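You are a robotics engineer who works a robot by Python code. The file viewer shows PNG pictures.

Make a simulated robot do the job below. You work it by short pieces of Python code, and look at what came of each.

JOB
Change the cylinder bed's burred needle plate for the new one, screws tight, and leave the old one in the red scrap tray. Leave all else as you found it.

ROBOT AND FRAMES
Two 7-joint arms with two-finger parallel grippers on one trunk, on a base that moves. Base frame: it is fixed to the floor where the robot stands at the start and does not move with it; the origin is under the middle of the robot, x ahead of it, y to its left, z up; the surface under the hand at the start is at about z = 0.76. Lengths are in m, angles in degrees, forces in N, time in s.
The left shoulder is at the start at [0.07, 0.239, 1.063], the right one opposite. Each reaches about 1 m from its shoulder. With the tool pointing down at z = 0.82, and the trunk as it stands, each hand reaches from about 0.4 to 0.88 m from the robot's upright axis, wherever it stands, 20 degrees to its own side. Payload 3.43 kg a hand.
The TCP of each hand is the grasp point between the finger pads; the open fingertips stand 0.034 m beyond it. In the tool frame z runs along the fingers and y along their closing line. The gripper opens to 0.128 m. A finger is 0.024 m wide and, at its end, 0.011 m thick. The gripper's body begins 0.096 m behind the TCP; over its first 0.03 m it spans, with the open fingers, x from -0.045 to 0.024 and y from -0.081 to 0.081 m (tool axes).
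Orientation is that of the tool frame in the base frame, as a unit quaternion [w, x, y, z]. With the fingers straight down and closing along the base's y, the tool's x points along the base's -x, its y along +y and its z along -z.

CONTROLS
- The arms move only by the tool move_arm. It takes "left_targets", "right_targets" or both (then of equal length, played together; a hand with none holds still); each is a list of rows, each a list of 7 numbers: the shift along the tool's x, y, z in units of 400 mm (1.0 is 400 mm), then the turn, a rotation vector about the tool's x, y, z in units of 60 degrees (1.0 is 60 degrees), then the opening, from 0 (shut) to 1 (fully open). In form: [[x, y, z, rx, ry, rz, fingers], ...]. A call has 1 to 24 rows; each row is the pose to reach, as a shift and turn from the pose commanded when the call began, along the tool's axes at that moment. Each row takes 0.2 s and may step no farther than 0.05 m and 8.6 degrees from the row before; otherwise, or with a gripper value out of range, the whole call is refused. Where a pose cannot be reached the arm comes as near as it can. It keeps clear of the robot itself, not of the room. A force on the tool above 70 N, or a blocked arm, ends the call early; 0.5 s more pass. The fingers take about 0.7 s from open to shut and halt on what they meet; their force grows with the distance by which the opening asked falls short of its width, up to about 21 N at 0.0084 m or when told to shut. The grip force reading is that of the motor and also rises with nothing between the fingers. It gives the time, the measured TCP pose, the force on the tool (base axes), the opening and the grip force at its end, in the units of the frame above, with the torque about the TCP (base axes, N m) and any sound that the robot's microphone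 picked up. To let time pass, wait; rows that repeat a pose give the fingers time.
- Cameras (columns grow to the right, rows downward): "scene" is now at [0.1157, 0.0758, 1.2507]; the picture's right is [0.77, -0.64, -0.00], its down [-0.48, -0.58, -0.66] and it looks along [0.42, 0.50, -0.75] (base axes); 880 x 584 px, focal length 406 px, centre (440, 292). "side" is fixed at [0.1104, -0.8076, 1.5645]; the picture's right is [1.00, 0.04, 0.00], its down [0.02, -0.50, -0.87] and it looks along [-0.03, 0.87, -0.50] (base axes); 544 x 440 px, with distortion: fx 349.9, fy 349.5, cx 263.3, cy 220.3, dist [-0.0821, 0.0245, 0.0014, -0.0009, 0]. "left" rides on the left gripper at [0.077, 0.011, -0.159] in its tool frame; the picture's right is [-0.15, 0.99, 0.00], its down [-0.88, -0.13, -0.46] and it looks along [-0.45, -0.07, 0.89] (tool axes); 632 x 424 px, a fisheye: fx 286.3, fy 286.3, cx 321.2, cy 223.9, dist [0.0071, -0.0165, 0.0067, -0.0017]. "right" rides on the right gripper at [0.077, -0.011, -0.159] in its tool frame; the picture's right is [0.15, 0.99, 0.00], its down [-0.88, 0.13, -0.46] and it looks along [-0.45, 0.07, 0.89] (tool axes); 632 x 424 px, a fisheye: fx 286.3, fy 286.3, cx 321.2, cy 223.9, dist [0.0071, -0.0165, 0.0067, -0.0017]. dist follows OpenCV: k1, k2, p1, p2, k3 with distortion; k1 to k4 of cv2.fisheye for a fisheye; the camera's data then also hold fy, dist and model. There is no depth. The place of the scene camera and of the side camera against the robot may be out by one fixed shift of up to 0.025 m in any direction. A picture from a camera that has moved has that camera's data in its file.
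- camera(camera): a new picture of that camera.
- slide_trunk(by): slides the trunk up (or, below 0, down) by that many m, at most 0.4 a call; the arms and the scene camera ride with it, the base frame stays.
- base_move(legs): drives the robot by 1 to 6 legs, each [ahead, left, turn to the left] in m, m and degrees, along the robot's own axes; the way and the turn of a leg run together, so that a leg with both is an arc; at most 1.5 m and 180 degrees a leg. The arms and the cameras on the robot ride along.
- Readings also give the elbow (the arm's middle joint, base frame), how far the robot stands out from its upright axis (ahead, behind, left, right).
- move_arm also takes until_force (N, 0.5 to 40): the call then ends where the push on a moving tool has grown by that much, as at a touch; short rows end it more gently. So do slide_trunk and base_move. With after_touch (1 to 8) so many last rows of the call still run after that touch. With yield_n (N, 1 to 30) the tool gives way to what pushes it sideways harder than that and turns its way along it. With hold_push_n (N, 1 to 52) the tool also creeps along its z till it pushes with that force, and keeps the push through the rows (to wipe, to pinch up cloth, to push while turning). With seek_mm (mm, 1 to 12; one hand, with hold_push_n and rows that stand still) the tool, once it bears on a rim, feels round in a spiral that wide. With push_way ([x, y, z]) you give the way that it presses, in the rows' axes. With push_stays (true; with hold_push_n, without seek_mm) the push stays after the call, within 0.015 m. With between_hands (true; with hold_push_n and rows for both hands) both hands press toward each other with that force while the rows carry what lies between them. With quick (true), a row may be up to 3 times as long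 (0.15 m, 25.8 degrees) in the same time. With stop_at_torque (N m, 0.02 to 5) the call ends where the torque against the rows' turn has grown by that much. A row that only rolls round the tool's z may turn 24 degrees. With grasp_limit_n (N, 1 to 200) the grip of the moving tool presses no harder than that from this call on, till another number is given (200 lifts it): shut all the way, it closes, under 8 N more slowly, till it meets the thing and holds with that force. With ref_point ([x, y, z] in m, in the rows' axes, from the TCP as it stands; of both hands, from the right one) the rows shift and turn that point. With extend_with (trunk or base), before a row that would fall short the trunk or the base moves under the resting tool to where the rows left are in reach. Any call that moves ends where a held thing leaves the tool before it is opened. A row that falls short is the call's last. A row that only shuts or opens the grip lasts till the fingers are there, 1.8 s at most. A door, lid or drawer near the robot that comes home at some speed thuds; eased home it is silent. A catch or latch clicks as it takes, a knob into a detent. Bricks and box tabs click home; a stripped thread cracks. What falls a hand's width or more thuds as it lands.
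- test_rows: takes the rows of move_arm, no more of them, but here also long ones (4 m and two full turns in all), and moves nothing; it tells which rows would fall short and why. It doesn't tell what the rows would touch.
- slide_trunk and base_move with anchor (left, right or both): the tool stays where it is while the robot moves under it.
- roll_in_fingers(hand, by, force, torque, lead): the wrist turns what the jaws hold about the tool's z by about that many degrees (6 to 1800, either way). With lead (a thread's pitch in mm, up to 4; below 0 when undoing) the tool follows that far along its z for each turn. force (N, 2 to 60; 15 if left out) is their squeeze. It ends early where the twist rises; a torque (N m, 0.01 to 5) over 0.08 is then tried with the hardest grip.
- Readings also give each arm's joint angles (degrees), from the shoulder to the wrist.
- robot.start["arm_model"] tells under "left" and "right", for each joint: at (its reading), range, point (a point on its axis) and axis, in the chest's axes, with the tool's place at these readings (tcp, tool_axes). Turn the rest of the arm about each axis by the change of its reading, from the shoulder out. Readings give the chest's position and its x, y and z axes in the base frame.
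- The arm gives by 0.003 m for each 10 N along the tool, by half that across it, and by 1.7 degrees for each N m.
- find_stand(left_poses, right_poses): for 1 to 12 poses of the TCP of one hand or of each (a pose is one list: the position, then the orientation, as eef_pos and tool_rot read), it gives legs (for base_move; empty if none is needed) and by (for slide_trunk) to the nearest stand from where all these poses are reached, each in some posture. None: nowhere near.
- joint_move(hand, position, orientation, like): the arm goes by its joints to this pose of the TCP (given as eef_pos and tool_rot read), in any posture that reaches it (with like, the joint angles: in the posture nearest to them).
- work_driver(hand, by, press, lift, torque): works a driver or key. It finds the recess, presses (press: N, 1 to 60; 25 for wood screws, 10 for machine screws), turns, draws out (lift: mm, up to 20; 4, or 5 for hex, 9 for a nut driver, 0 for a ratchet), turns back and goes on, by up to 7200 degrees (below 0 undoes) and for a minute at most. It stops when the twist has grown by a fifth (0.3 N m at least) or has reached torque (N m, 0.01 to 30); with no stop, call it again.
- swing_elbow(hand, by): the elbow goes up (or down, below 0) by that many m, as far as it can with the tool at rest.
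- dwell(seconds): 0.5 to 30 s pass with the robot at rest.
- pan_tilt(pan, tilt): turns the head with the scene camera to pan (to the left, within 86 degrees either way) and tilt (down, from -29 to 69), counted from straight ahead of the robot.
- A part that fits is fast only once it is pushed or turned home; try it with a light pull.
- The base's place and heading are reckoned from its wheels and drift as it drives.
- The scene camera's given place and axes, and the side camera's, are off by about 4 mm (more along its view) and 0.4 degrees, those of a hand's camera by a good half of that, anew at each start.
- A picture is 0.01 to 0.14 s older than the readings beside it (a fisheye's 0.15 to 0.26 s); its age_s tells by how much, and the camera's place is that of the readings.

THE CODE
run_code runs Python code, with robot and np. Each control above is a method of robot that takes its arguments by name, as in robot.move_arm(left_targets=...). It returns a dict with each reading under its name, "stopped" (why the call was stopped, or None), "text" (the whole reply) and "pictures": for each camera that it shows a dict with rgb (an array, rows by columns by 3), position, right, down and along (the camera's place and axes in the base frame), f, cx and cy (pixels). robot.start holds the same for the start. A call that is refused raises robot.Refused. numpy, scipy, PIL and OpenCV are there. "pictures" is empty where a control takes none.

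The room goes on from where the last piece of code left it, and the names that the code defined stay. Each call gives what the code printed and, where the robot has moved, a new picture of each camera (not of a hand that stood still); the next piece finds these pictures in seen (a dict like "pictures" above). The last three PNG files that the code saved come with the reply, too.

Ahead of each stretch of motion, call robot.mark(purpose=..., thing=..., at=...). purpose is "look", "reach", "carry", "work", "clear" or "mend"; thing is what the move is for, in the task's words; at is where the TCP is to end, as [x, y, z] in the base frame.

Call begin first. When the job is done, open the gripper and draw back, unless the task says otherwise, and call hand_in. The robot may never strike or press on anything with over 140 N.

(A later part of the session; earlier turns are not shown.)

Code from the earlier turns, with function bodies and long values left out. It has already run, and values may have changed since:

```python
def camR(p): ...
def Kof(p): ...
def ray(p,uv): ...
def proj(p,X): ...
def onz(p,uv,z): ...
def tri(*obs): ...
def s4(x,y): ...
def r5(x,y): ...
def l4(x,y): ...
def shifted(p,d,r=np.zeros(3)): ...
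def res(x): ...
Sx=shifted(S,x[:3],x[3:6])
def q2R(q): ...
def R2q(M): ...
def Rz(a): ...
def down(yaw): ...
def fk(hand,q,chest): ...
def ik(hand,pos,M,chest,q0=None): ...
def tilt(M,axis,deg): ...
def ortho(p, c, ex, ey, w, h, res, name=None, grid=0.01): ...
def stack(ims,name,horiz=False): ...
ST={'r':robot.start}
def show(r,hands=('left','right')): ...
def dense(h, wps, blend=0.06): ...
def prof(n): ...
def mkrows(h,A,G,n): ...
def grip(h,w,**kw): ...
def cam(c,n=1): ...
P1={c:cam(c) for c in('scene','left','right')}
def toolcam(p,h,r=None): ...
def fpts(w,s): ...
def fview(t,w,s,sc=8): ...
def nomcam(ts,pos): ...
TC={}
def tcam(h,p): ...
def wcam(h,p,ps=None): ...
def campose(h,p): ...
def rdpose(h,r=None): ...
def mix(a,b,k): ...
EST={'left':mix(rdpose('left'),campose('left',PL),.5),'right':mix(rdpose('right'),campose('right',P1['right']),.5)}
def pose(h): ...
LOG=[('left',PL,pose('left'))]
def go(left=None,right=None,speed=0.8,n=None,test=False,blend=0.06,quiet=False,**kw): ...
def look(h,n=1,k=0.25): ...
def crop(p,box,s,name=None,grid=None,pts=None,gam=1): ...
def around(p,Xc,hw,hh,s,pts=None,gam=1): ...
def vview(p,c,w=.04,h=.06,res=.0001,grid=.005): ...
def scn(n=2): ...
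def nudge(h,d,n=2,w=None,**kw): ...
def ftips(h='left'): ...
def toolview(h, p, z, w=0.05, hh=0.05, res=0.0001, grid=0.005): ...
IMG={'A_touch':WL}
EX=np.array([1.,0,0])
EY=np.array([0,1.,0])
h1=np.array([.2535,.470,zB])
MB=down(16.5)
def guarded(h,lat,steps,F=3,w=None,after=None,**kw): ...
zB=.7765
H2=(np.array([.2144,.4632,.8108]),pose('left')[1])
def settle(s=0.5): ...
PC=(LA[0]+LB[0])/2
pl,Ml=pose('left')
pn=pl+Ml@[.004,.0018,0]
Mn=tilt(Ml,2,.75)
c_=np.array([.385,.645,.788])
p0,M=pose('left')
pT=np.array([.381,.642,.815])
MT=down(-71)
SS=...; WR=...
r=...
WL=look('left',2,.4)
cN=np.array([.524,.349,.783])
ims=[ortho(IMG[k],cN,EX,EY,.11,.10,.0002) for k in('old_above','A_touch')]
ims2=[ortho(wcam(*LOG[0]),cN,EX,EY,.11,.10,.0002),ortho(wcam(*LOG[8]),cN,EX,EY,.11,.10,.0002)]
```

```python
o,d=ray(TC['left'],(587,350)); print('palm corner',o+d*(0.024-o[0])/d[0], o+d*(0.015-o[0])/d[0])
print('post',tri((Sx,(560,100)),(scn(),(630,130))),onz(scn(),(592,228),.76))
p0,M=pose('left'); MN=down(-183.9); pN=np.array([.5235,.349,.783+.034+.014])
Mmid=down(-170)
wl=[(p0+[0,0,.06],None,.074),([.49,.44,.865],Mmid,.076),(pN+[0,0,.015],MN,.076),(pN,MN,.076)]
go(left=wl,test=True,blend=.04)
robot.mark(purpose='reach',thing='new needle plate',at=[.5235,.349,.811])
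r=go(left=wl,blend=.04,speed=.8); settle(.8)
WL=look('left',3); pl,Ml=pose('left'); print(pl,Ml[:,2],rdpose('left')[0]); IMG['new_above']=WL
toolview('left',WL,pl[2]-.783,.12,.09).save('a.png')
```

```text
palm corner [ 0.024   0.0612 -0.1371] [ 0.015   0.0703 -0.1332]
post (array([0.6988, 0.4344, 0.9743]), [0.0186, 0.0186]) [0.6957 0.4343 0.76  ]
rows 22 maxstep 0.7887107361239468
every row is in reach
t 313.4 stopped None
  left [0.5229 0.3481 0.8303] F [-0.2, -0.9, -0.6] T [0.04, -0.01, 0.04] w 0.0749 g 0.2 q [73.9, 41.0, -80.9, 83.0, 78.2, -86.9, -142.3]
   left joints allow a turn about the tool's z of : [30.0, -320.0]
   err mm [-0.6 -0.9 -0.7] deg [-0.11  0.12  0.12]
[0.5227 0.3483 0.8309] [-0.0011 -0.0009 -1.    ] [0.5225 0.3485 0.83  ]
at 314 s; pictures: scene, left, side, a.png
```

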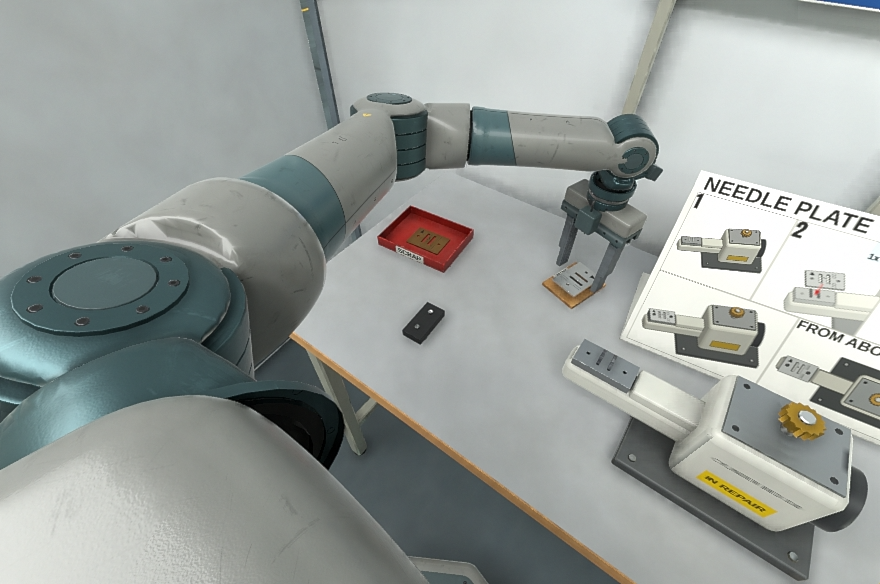

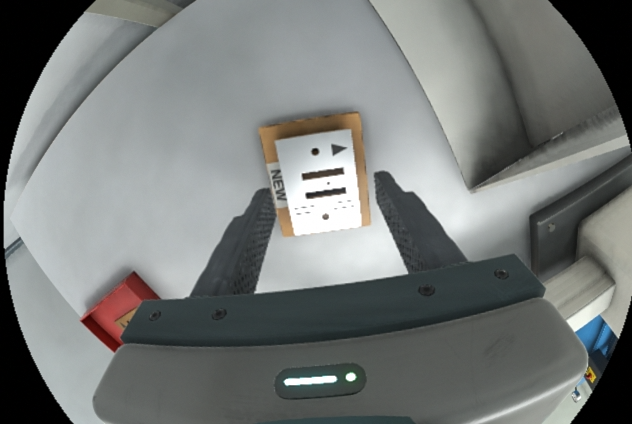

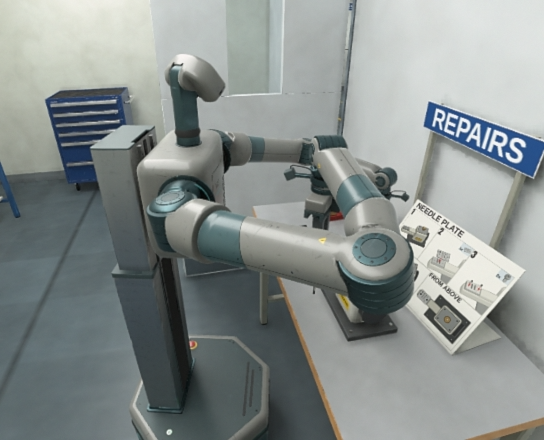

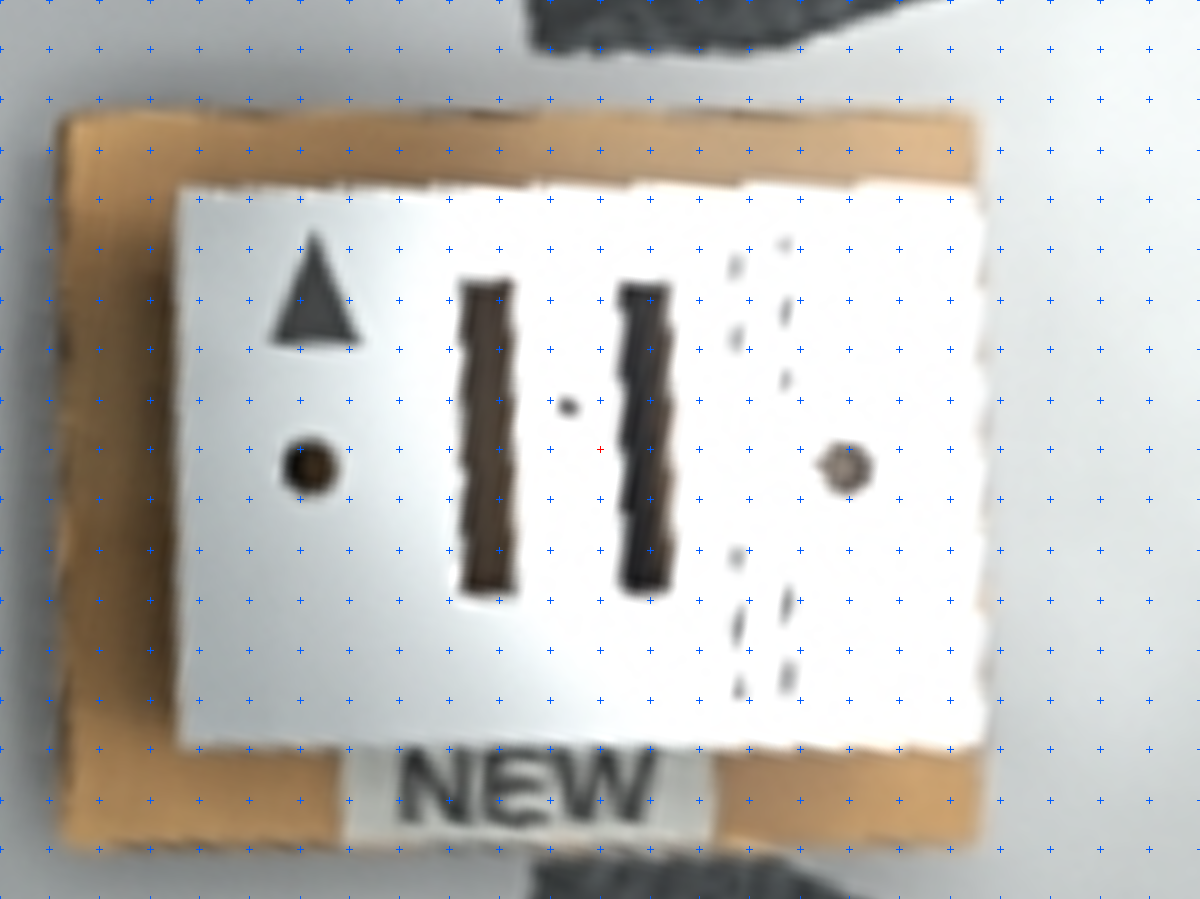

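```python
pn=pl+Ml@[.0040,-.0018,0]; pn[2]=.8132
r=go(left=[(pn,Ml,.066)],n=4)
r=grip('left',0)
WL=look('left',3,0); IMG['new_grip']=WL
stack([toolview('left',WL,.029,.12,.07),toolview('left',IMG['old_grip'],.029,.12,.07)],'a.png')
```

```text
t 315.3 stopped None
  left [0.5285 0.3509 0.8133] F [-0.1, 0.0, -0.8] T [0.02, 0.0, 0.0] w 0.0674 g 0.0 q [72.7, 40.2, -81.1, 80.7, 77.5, -85.5, -143.8]
   left joints allow a turn about the tool's z of : [20.0, -330.0]
   err mm [1.7 1.  0.1] deg [-0.05  0.17  0.07]
t 316.2 stopped None
  left [0.5287 0.3507 0.8131] F [0.9, -0.3, 1.4] T [0.05, -0.04, -0.03] w 0.0557 g 20.6 q [72.7, 40.1, -81.1, 80.6, 77.5, -85.5, -143.8]
   left_mean force : [0.29, 0.32, 0.49]
   right_mean force : [0.36, -0.02, -0.88]
   left joints allow a turn about the tool's z of : [20.0, -330.0]
at 316 s; pictures: scene, left, side, a.png
```

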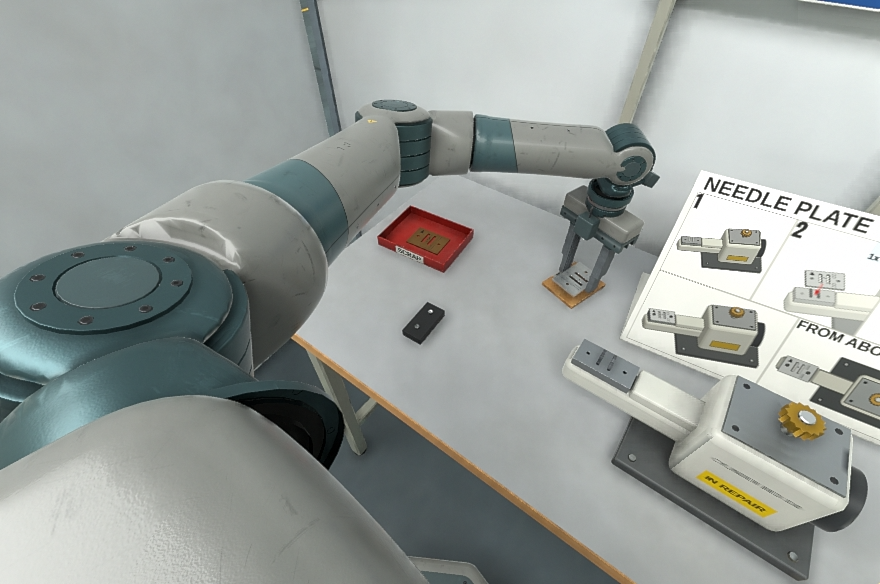

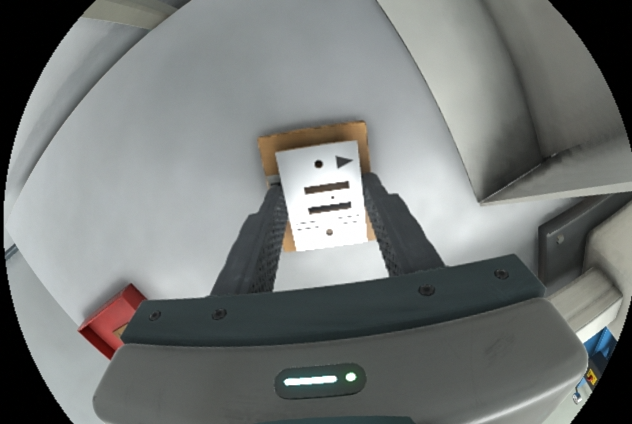

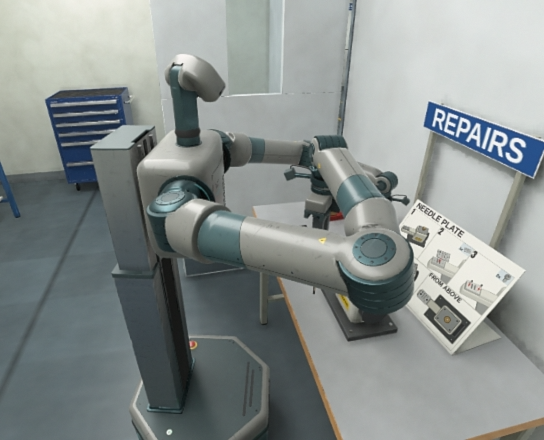

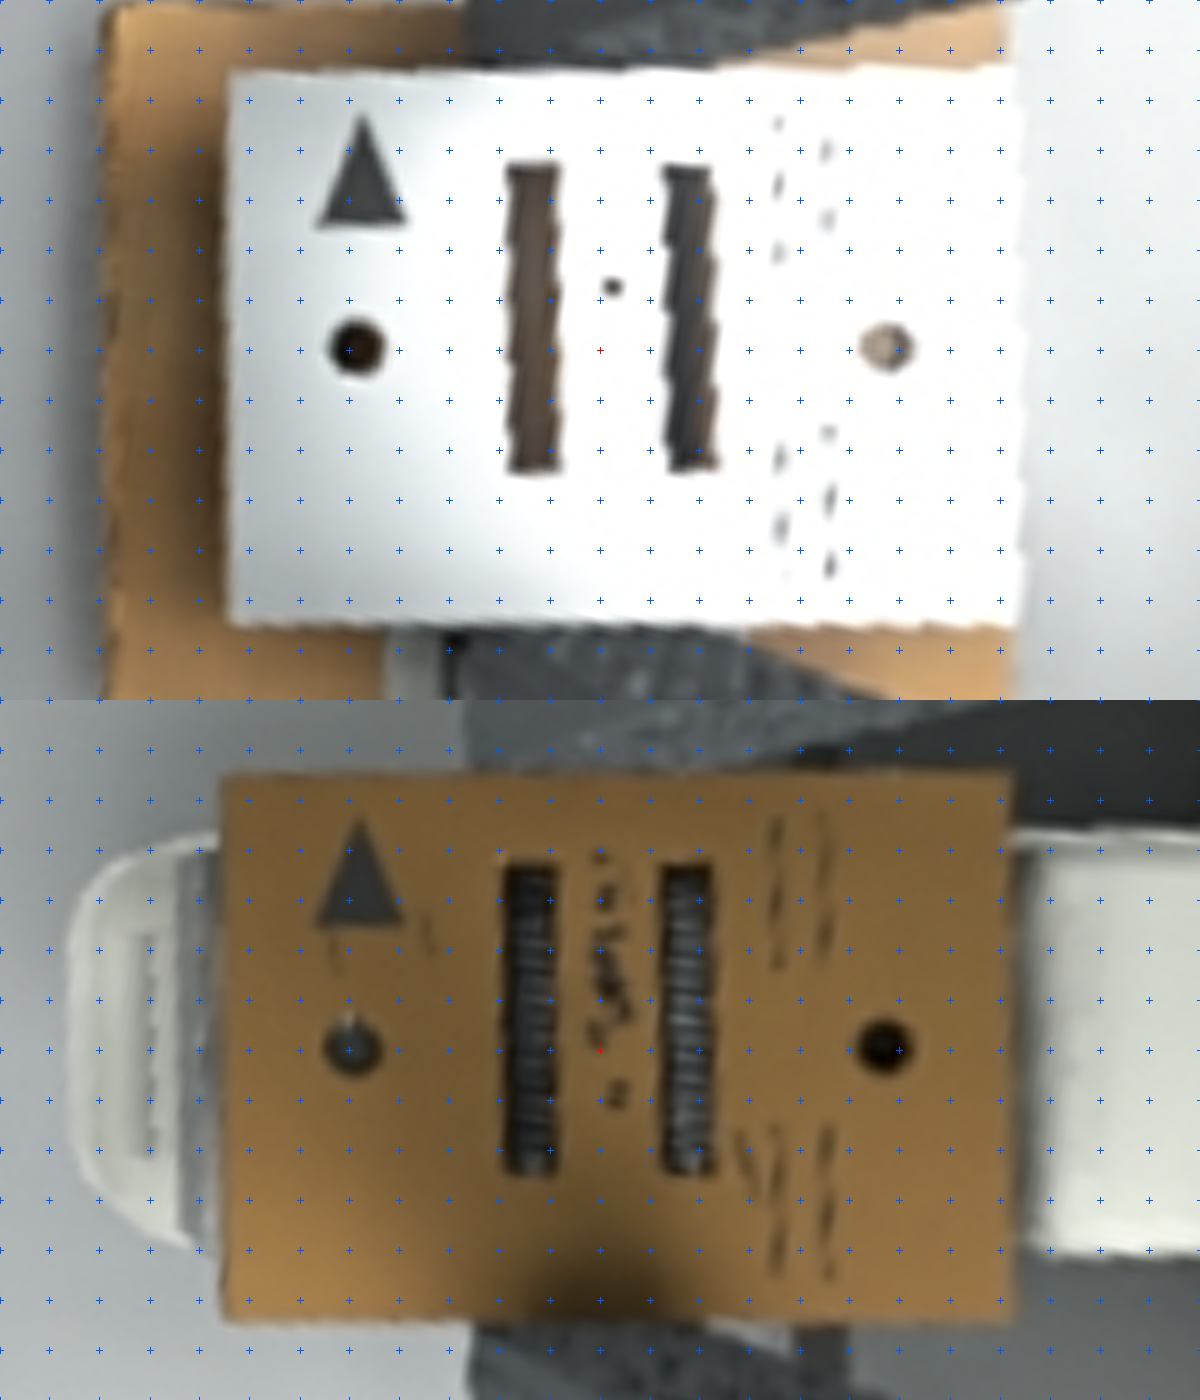

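```python
p0,M=pose('left'); OLDp=np.array([.3478,.1877,.898]); OLDM=down(-76.4)
pt=OLDp+[0,0,.009]
wl=[(p0+[0,0,.035],None,0),([.42,.33,.925],down(-115),0),(pt+[0,0,.016],OLDM,0),(pt,OLDM,0)]
go(left=wl,test=True,blend=.035)
robot.mark(purpose='carry',thing='new needle plate',at=OLDp.tolist())
r=go(left=wl,blend=.035,speed=.75); settle(1.0)
WL=look('left',3); pl,Ml=pose('left'); print(pl,Ml[:,2],rdpose('left'),campose('left',LOG[-1][1]))
dz=pl[2]-.898
stack([toolview('left',WL,.033+dz,.14,.06),toolview('left',IMG['old_grip'],.033,.14,.06)],'a.png')
SS=scn(3);WR=look('right',3,0)
stack([around(p,PC-[0,0,.034],50,50,6) for p in(WR,SS)],'c.png',True)
```

```text
rows 20 maxstep 0.794996078572932
every row is in reach
t 321.2 stopped None
  left [0.3493 0.1891 0.9051] F [0.2, -0.5, -0.1] T [-0.03, -0.01, -0.01] w 0.0558 g 20.8 q [74.3, 35.7, -76.6, 120.2, 80.7, -99.7, 6.0]
   left joints allow a turn about the tool's z of : [180.0, -170.0]
   err mm [ 1.5  1.4 -1.9] deg [0.   0.   0.21]
[0.3485 0.1881 0.9066] [-0.0002 -0.0001 -1.    ] (array([0.3489, 0.1891, 0.9048]), array([[-0.2371,  0.9715,  0.    ],
       [ 0.9715,  0.2371,  0.    ],
       [ 0.    ,  0.    , -1.    ]])) (array([0.3491, 0.1879, 0.9072]), array([[-0.2353,  0.9719, -0.0006],
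       [ 0.9719,  0.2353, -0.0005],
       [-0.0003, -0.0007, -1.    ]]))
box 461 124 scale 6
box 558 309 scale 6
at 322 s; pictures: scene, left, side, a.png, c.png
```

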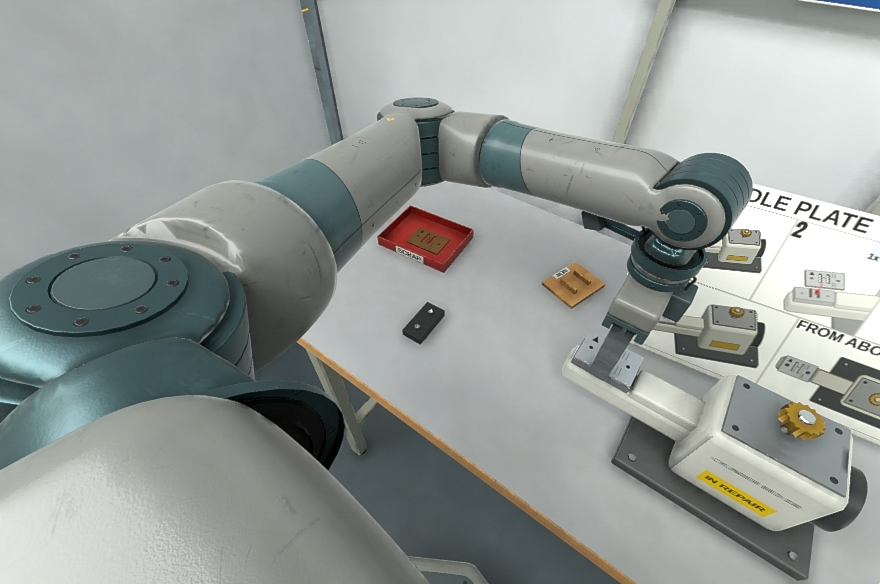

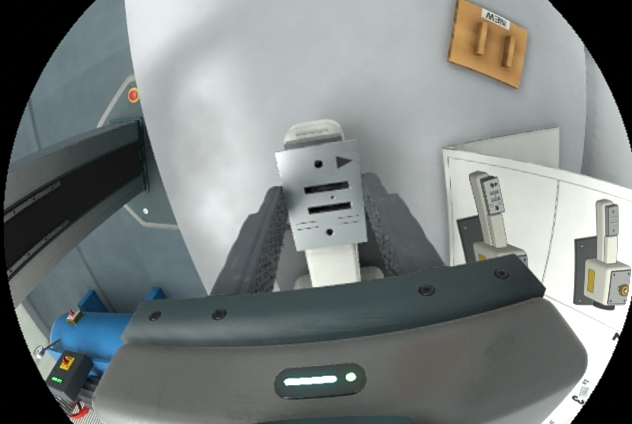

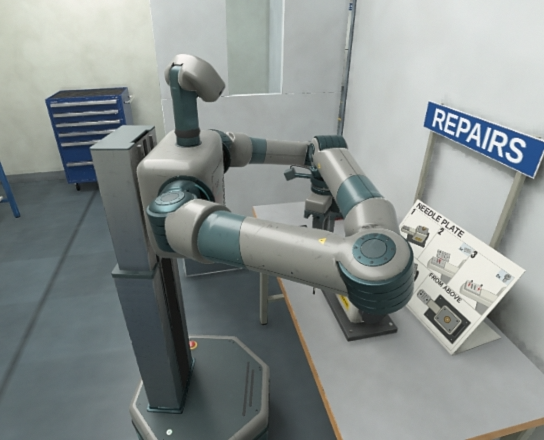

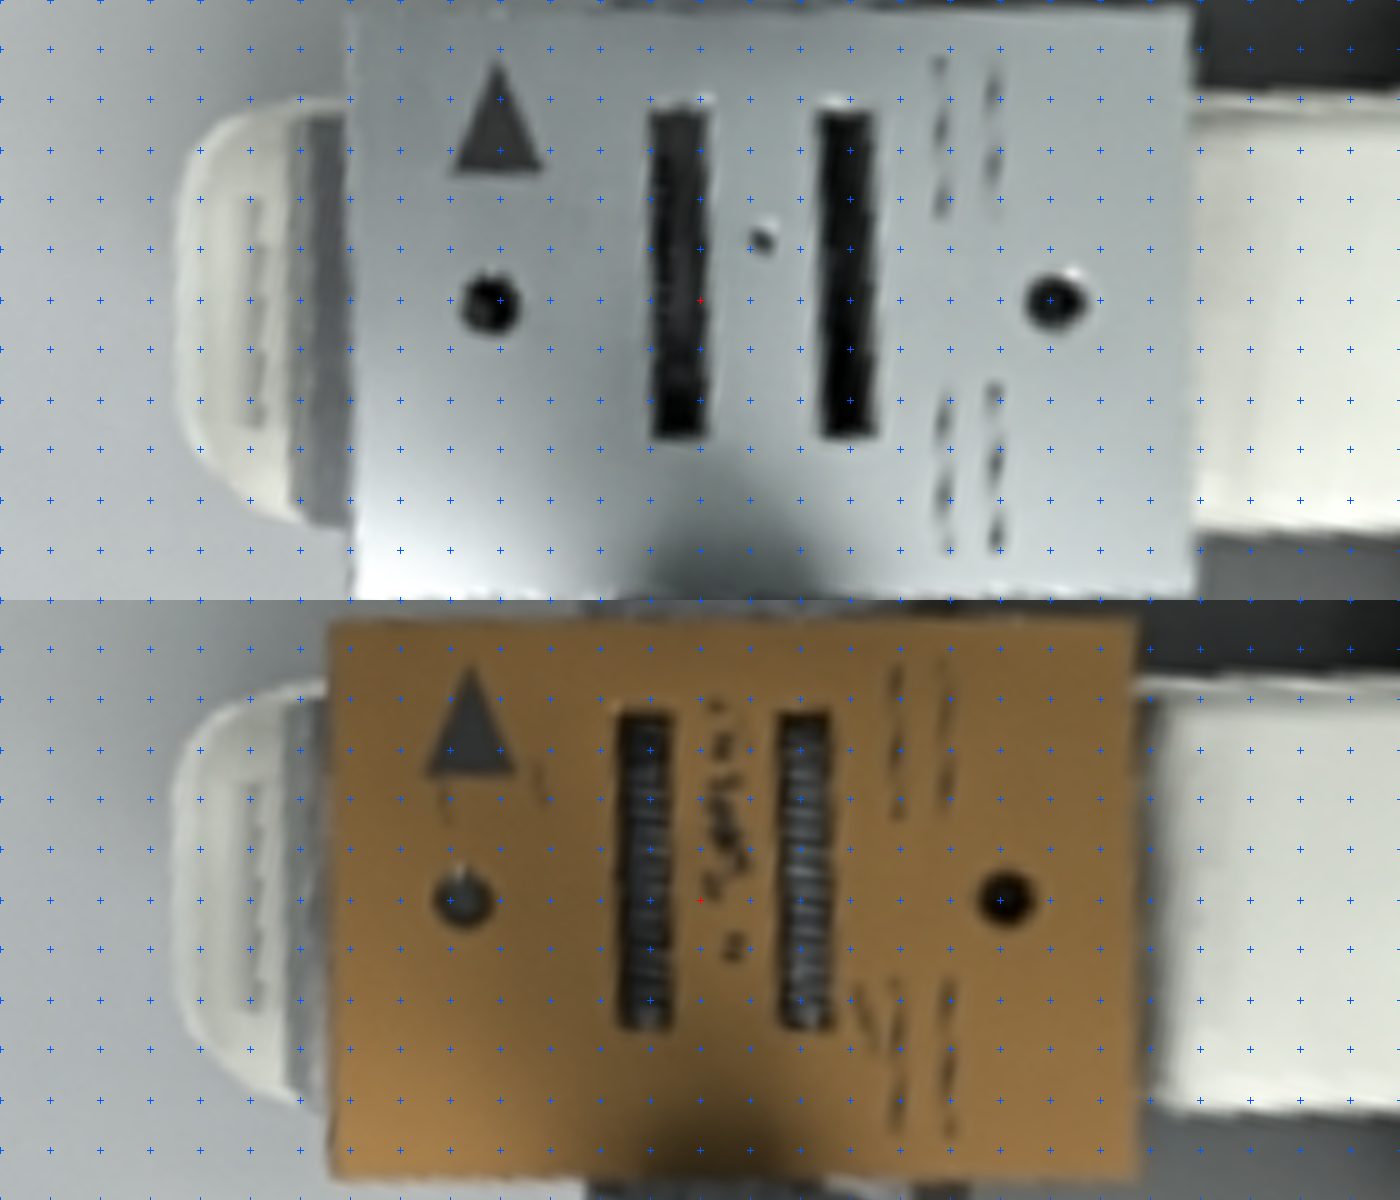

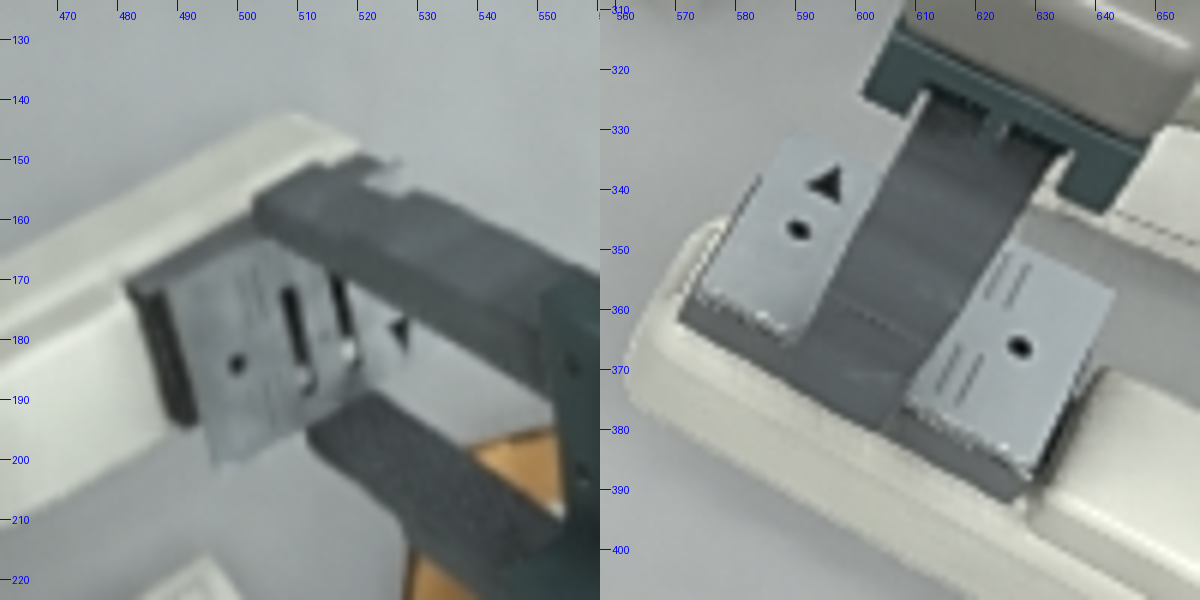

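```python
r=guarded('left',Ml@[-.0001,-.0017,0],[.5,.5,.7,.8,1,1,1,1,1,1,1,1,1,1],F=4)
settle(.5); print(ST['r']['left_mean force'],ST['r']['left_wrist_torque'])
WL=look('left',3,0); print(rdpose('left'),campose('left',LOG[-1][1]))
stack([toolview('left',WL,.029,.14,.06),toolview('left',IMG['old_grip'],.029,.14,.06)],'a.png')
SS=scn(3);WR=look('right',3,0)
stack([around(p,PC-[0,0,.034],50,50,6) for p in(WR,SS)],'c.png',True)
```

```text
t 325.8 stopped stopped in row 14 (left hand): the force on the tool changed by as much as was asked; the commanded pose now lies on the row's line, as far along as the tool got
  left [0.3479 0.19   0.898 ] F [0.3, -0.3, 0.9] T [-0.04, -0.09, 0.0] w 0.0558 g 21.1 q [73.5, 35.9, -77.0, 120.5, 79.7, -99.2, 6.1]
   left joints allow a turn about the tool's z of : [180.0, -170.0]
   stopped in row 14 (left hand) : the force on the tool changed by as much as was asked; the commanded pose now lies on the row's line, as far along as the tool got
   est [0.3468 0.1876 0.898 ]
[0.26, 0.06, -0.07] [-0.01, -0.06, 0.02]
(array([0.3476, 0.1897, 0.8981]), array([[-0.2387,  0.9711,  0.0016],
       [ 0.9711,  0.2387, -0.0012],
       [-0.0016,  0.0012, -1.    ]])) (array([0.3491, 0.1877, 0.8999]), array([[-0.2365,  0.9716,  0.0027],
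       [ 0.9716,  0.2365, -0.0004],
       [-0.0011,  0.0025, -1.    ]]))
box 461 124 scale 6
box 558 309 scale 6
at 326 s; pictures: scene, left, side, a.png, c.png
```

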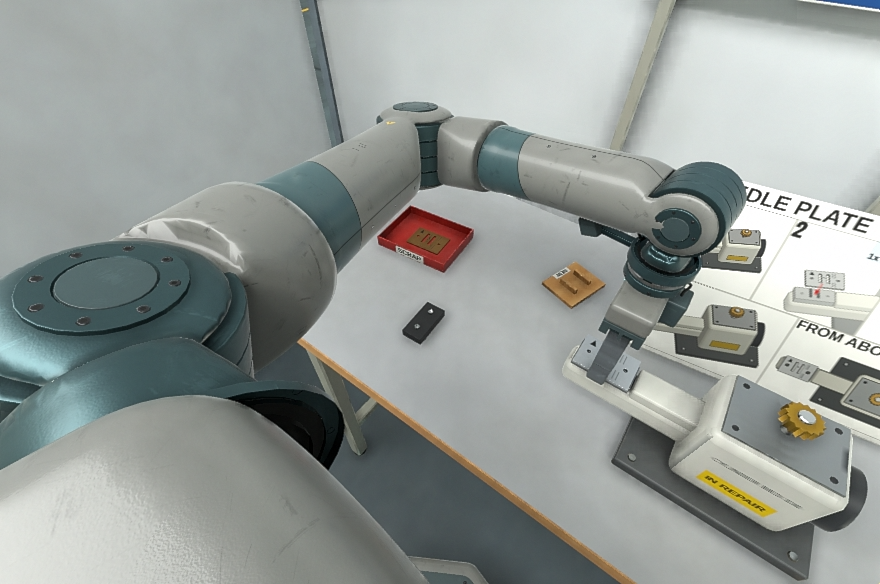

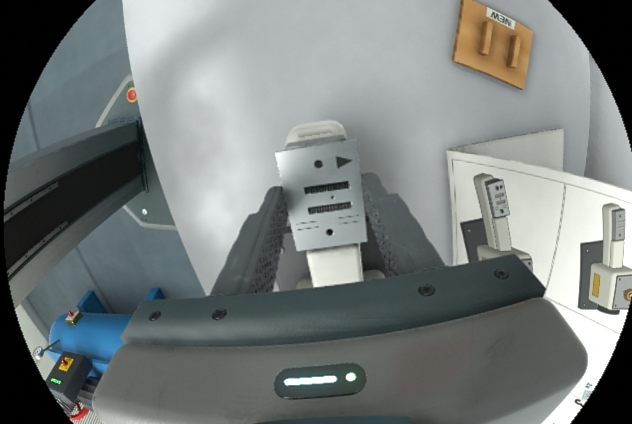

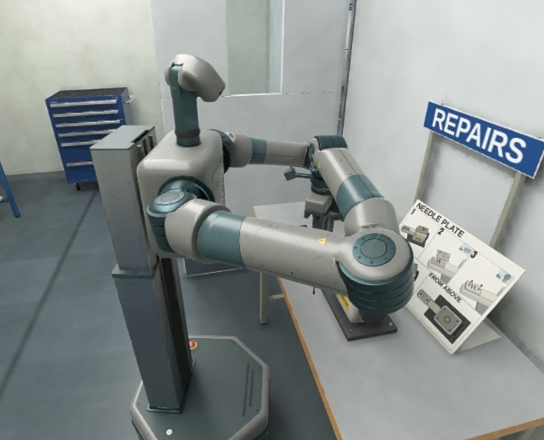

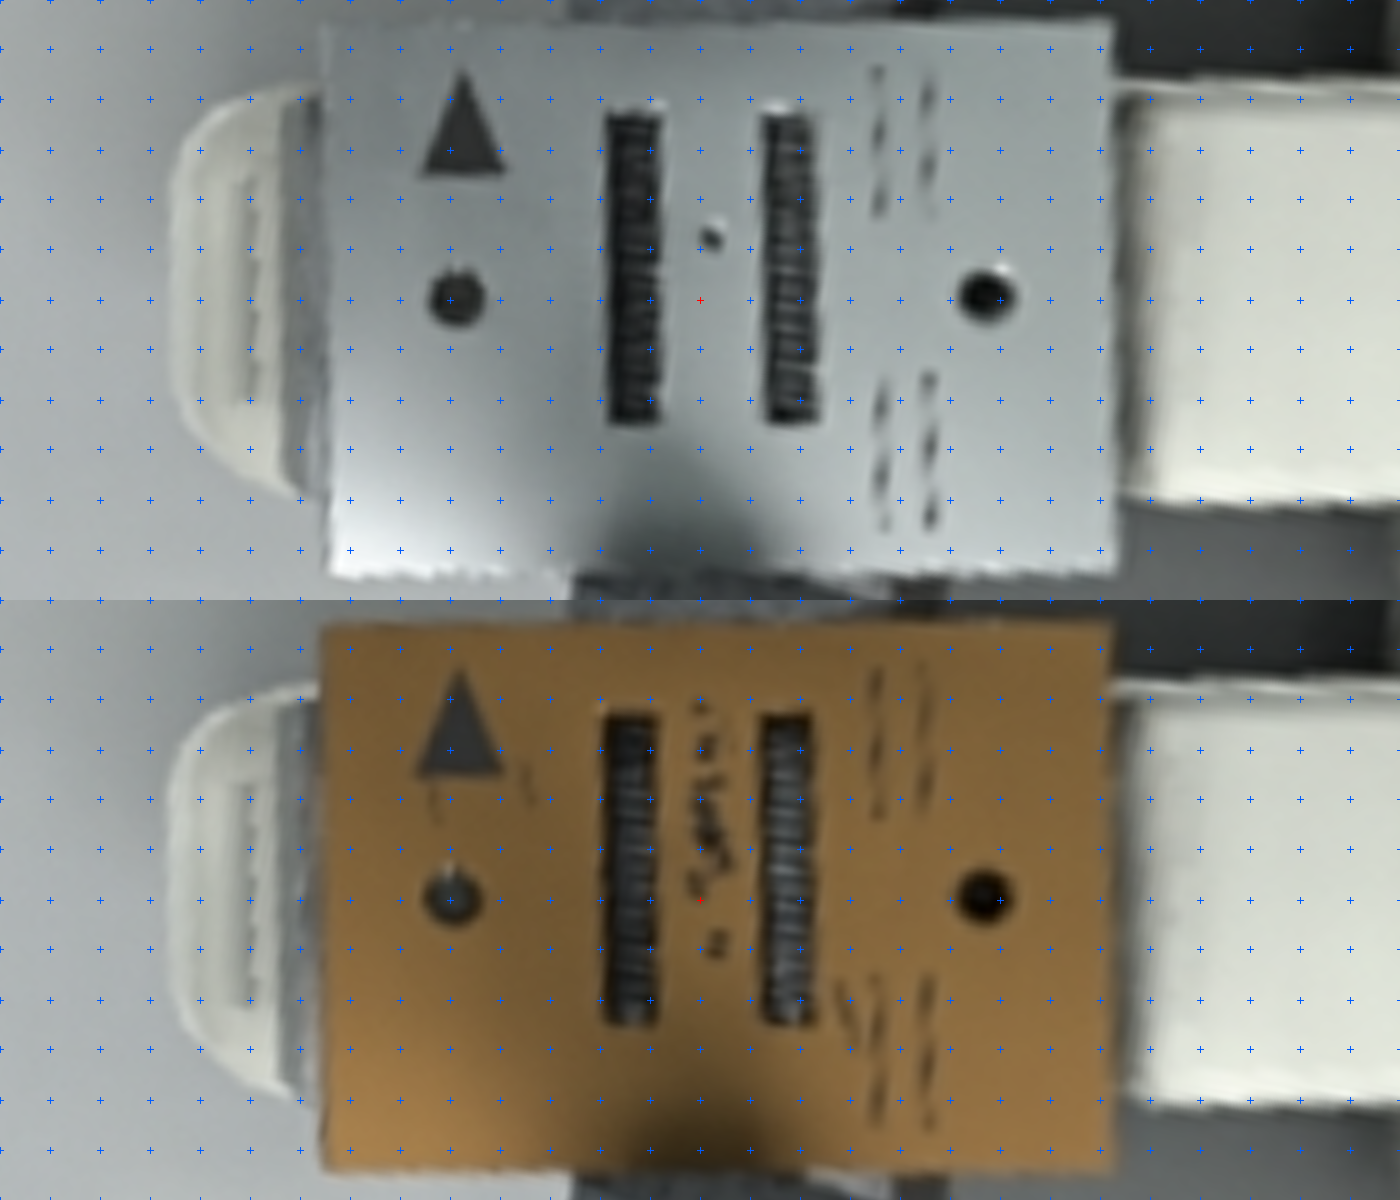

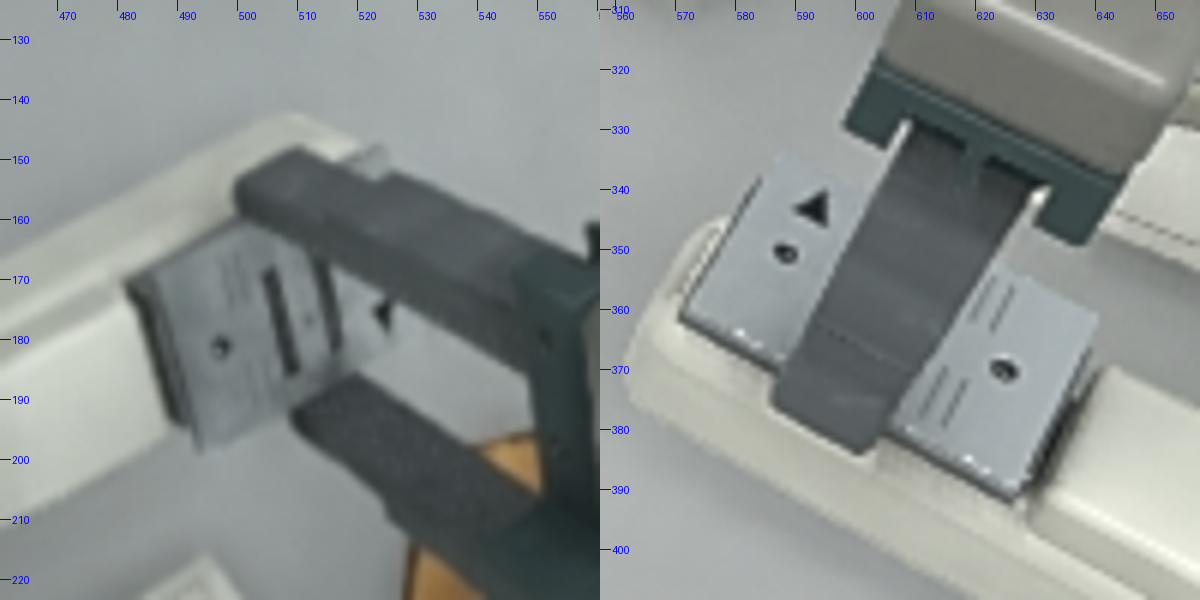

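```python
EST['left']=(np.array([.3478,.1885,.8985]),pose('left')[1])
robot.mark(purpose='clear',thing='new needle plate',at=(pose('left')[0]+[0,0,.035]).tolist())
r=grip('left',.072)
IMG['new_placed']=look('left',3,0)
p0,M=pose('left')
s1=H2[0]+H2[1]@[-.0403,-.0008,0]; s1[2]=.8105; pt=s1+[0,0,.014]; print(s1)
wl=[(p0+[0,0,.035],None,.072),([.285,.39,.90],down(-5),.03),(pt+[0,0,.02],MB,.02),(pt,MB,.02)]
robot.mark(purpose='reach',thing='needle plate screw',at=s1.tolist())
r=go(left=wl,blend=.03,speed=.75); settle(.8)
WL=look('left',3); pl,Ml=pose('left'); print(pl,rdpose('left')[0])
toolview('left',IMG['new_placed'],.029,.14,.07).save('a.png')
toolview('left',WL,pl[2]-zB,.12,.07).save('b.png')
SS=scn(3);WR=look('right',3,0); IMG['new_scene']=SS; IMG['new_right']=WR
stack([around(p,PC-[0,0,.034],50,50,6) for p in(WR,SS)],'c.png',True)
```

```text
t 326.8 stopped None
  left [0.3466 0.1877 0.8987] F [0.0, 0.0, -0.3] T [0.01, -0.01, -0.03] w 0.072 g 0.0 q [73.5, 35.7, -77.0, 120.4, 79.8, -99.3, 6.2]
   left_mean force : [0.06, -0.31, 0.12]
   right_mean force : [-0.06, 0.05, -0.58]
   left joints allow a turn about the tool's z of : [180.0, -170.0]
[0.2533 0.4739 0.8105]
t 332.0 stopped None
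  left [0.2533 0.4717 0.8223] F [-0.1, -0.1, -0.6] T [0.0, -0.01, 0.0] w 0.0195 g 0.0 q [58.7, 78.9, -77.4, 128.1, 74.1, -79.3, 66.6]
   left joints allow a turn about the tool's z of : [240.0, -100.0]
   err mm [ 0.  -2.2 -2.2] deg [-0.24  0.08 -0.06]
[0.2532 0.4732 0.8238] [0.2533 0.472  0.8219]
box 461 124 scale 6
box 559 309 scale 6
at 333 s; pictures: scene, left, side, a.png, b.png, c.png
```

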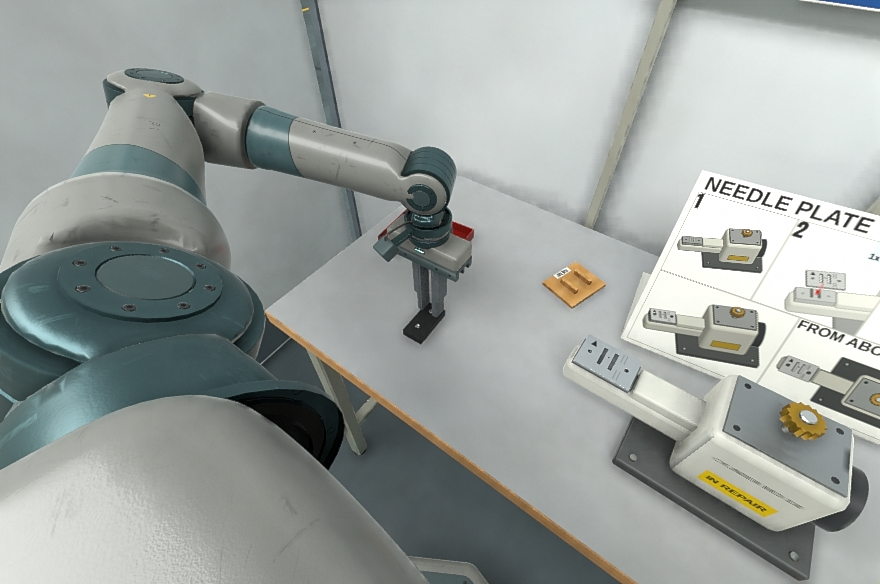

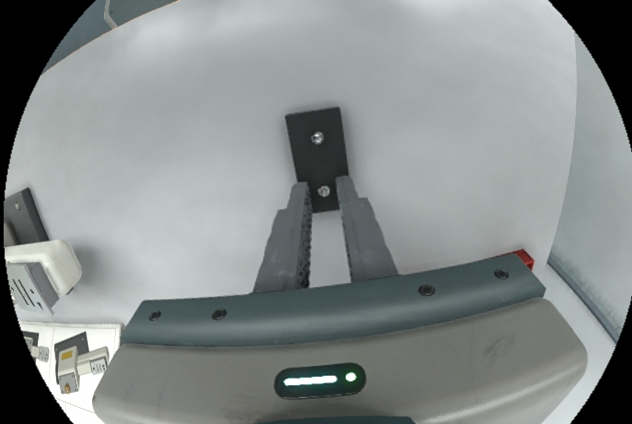

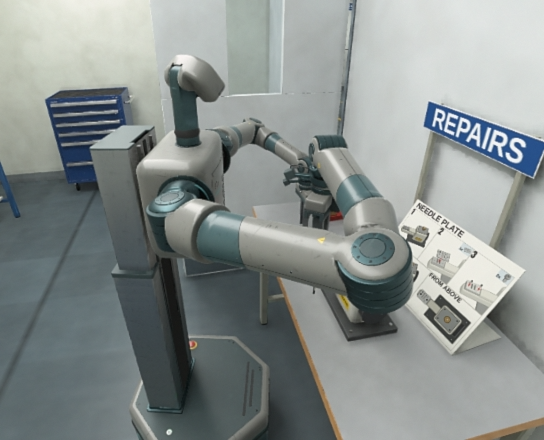

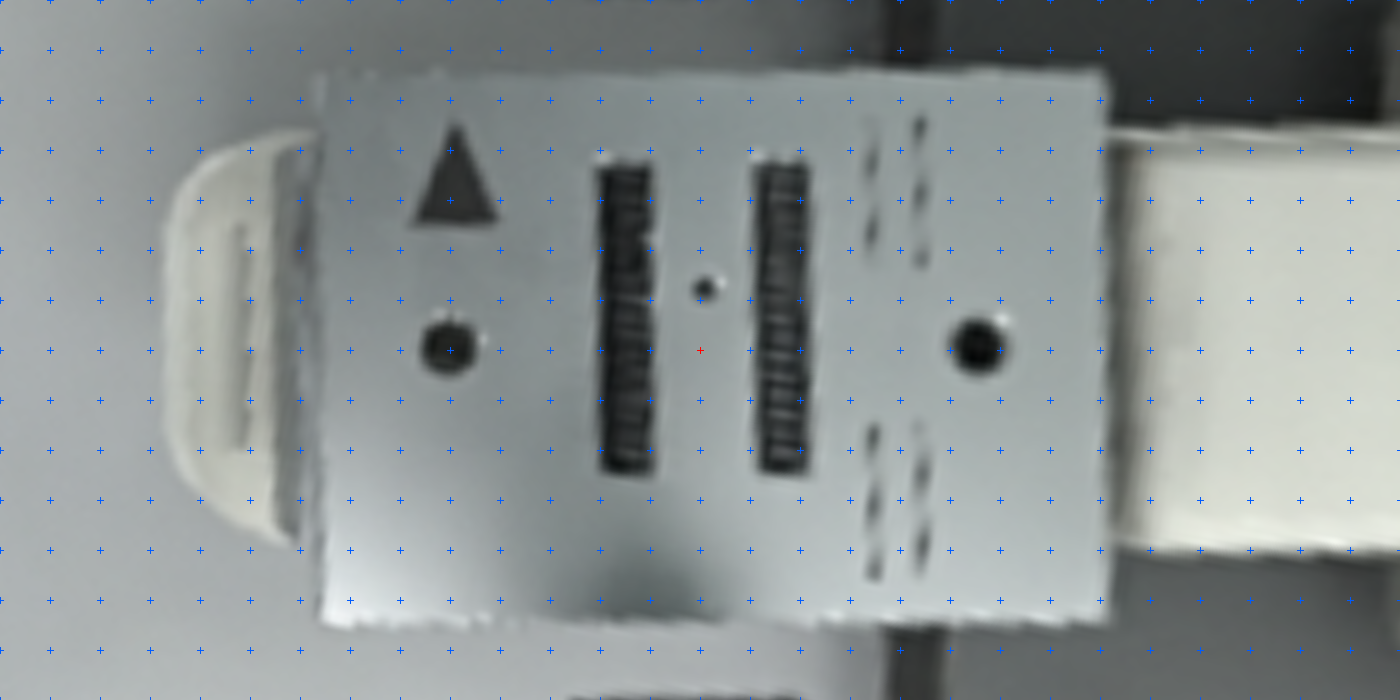

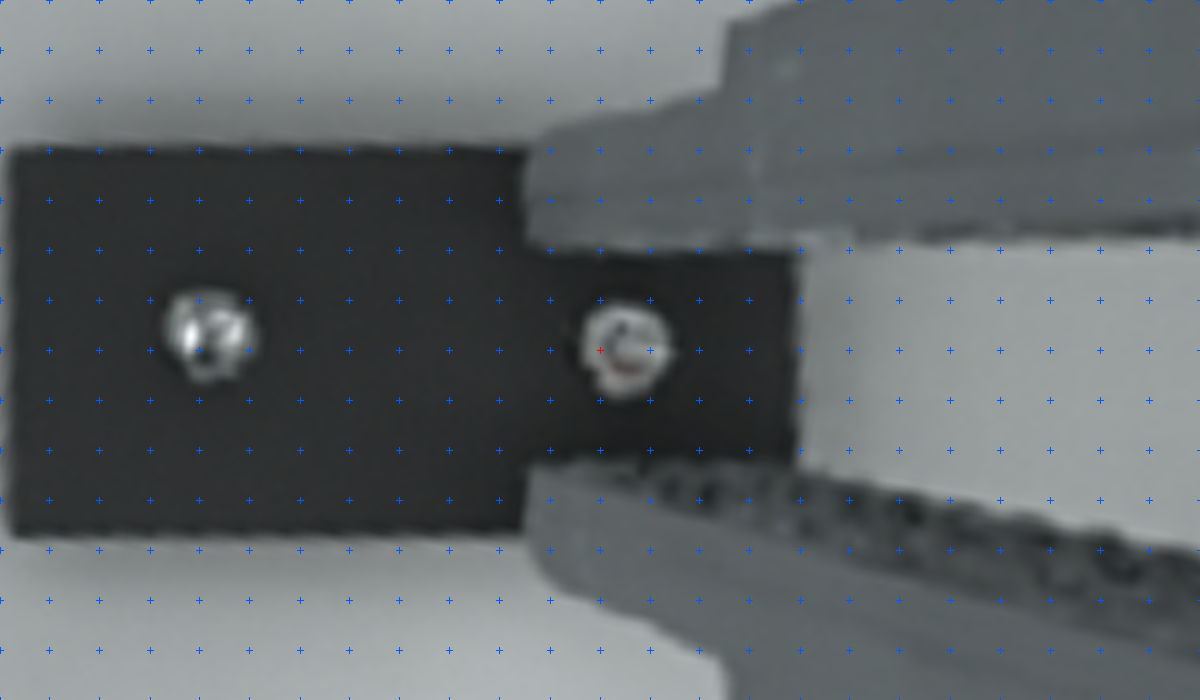

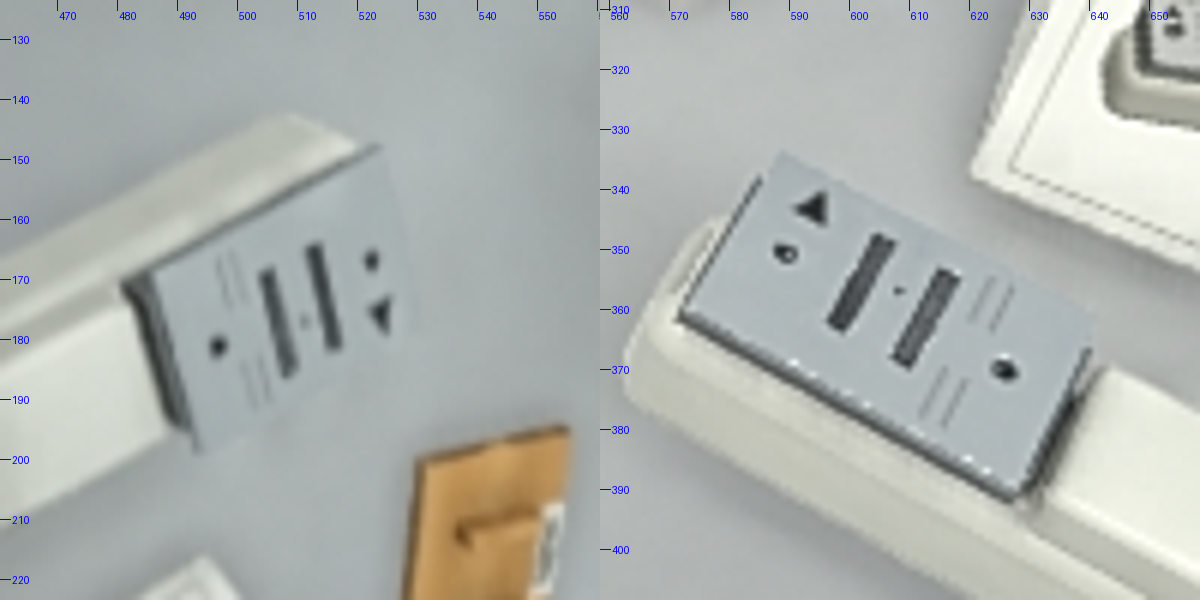

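```python
r=guarded('left',Ml@[-.0008,.0002,0],[3,3,2]+[1]*9,F=2.5,after=.4); settle(.5)
WL=look('left',3,0); SS=scn(3); print(ST['r']['left_mean force'])
toolview('left',WL,.031,.12,.07).save('a.png')
stack([around(SS,h1,40,55,7,None,gam=.6),around(WL,h1,40,55,7,None,gam=.6)],'b.png',True)
```

```text
t 335.9 stopped None
  left [0.2557 0.4748 0.8108] F [0.3, 0.4, 0.1] T [-0.03, 0.02, 0.0] w 0.0195 g 0.2 q [57.6, 78.5, -77.9, 127.1, 72.9, -78.1, 66.2]
   left joints allow a turn about the tool's z of : [240.0, -100.0]
   a touch in row 10; it went on from row 13 : 
   est [0.2539 0.4736 0.8108]
[0.25, -0.48, 0.36]
box 392 257 scale 7
box 278 137 scale 7
at 336 s; pictures: scene, left, side, a.png, b.png
```

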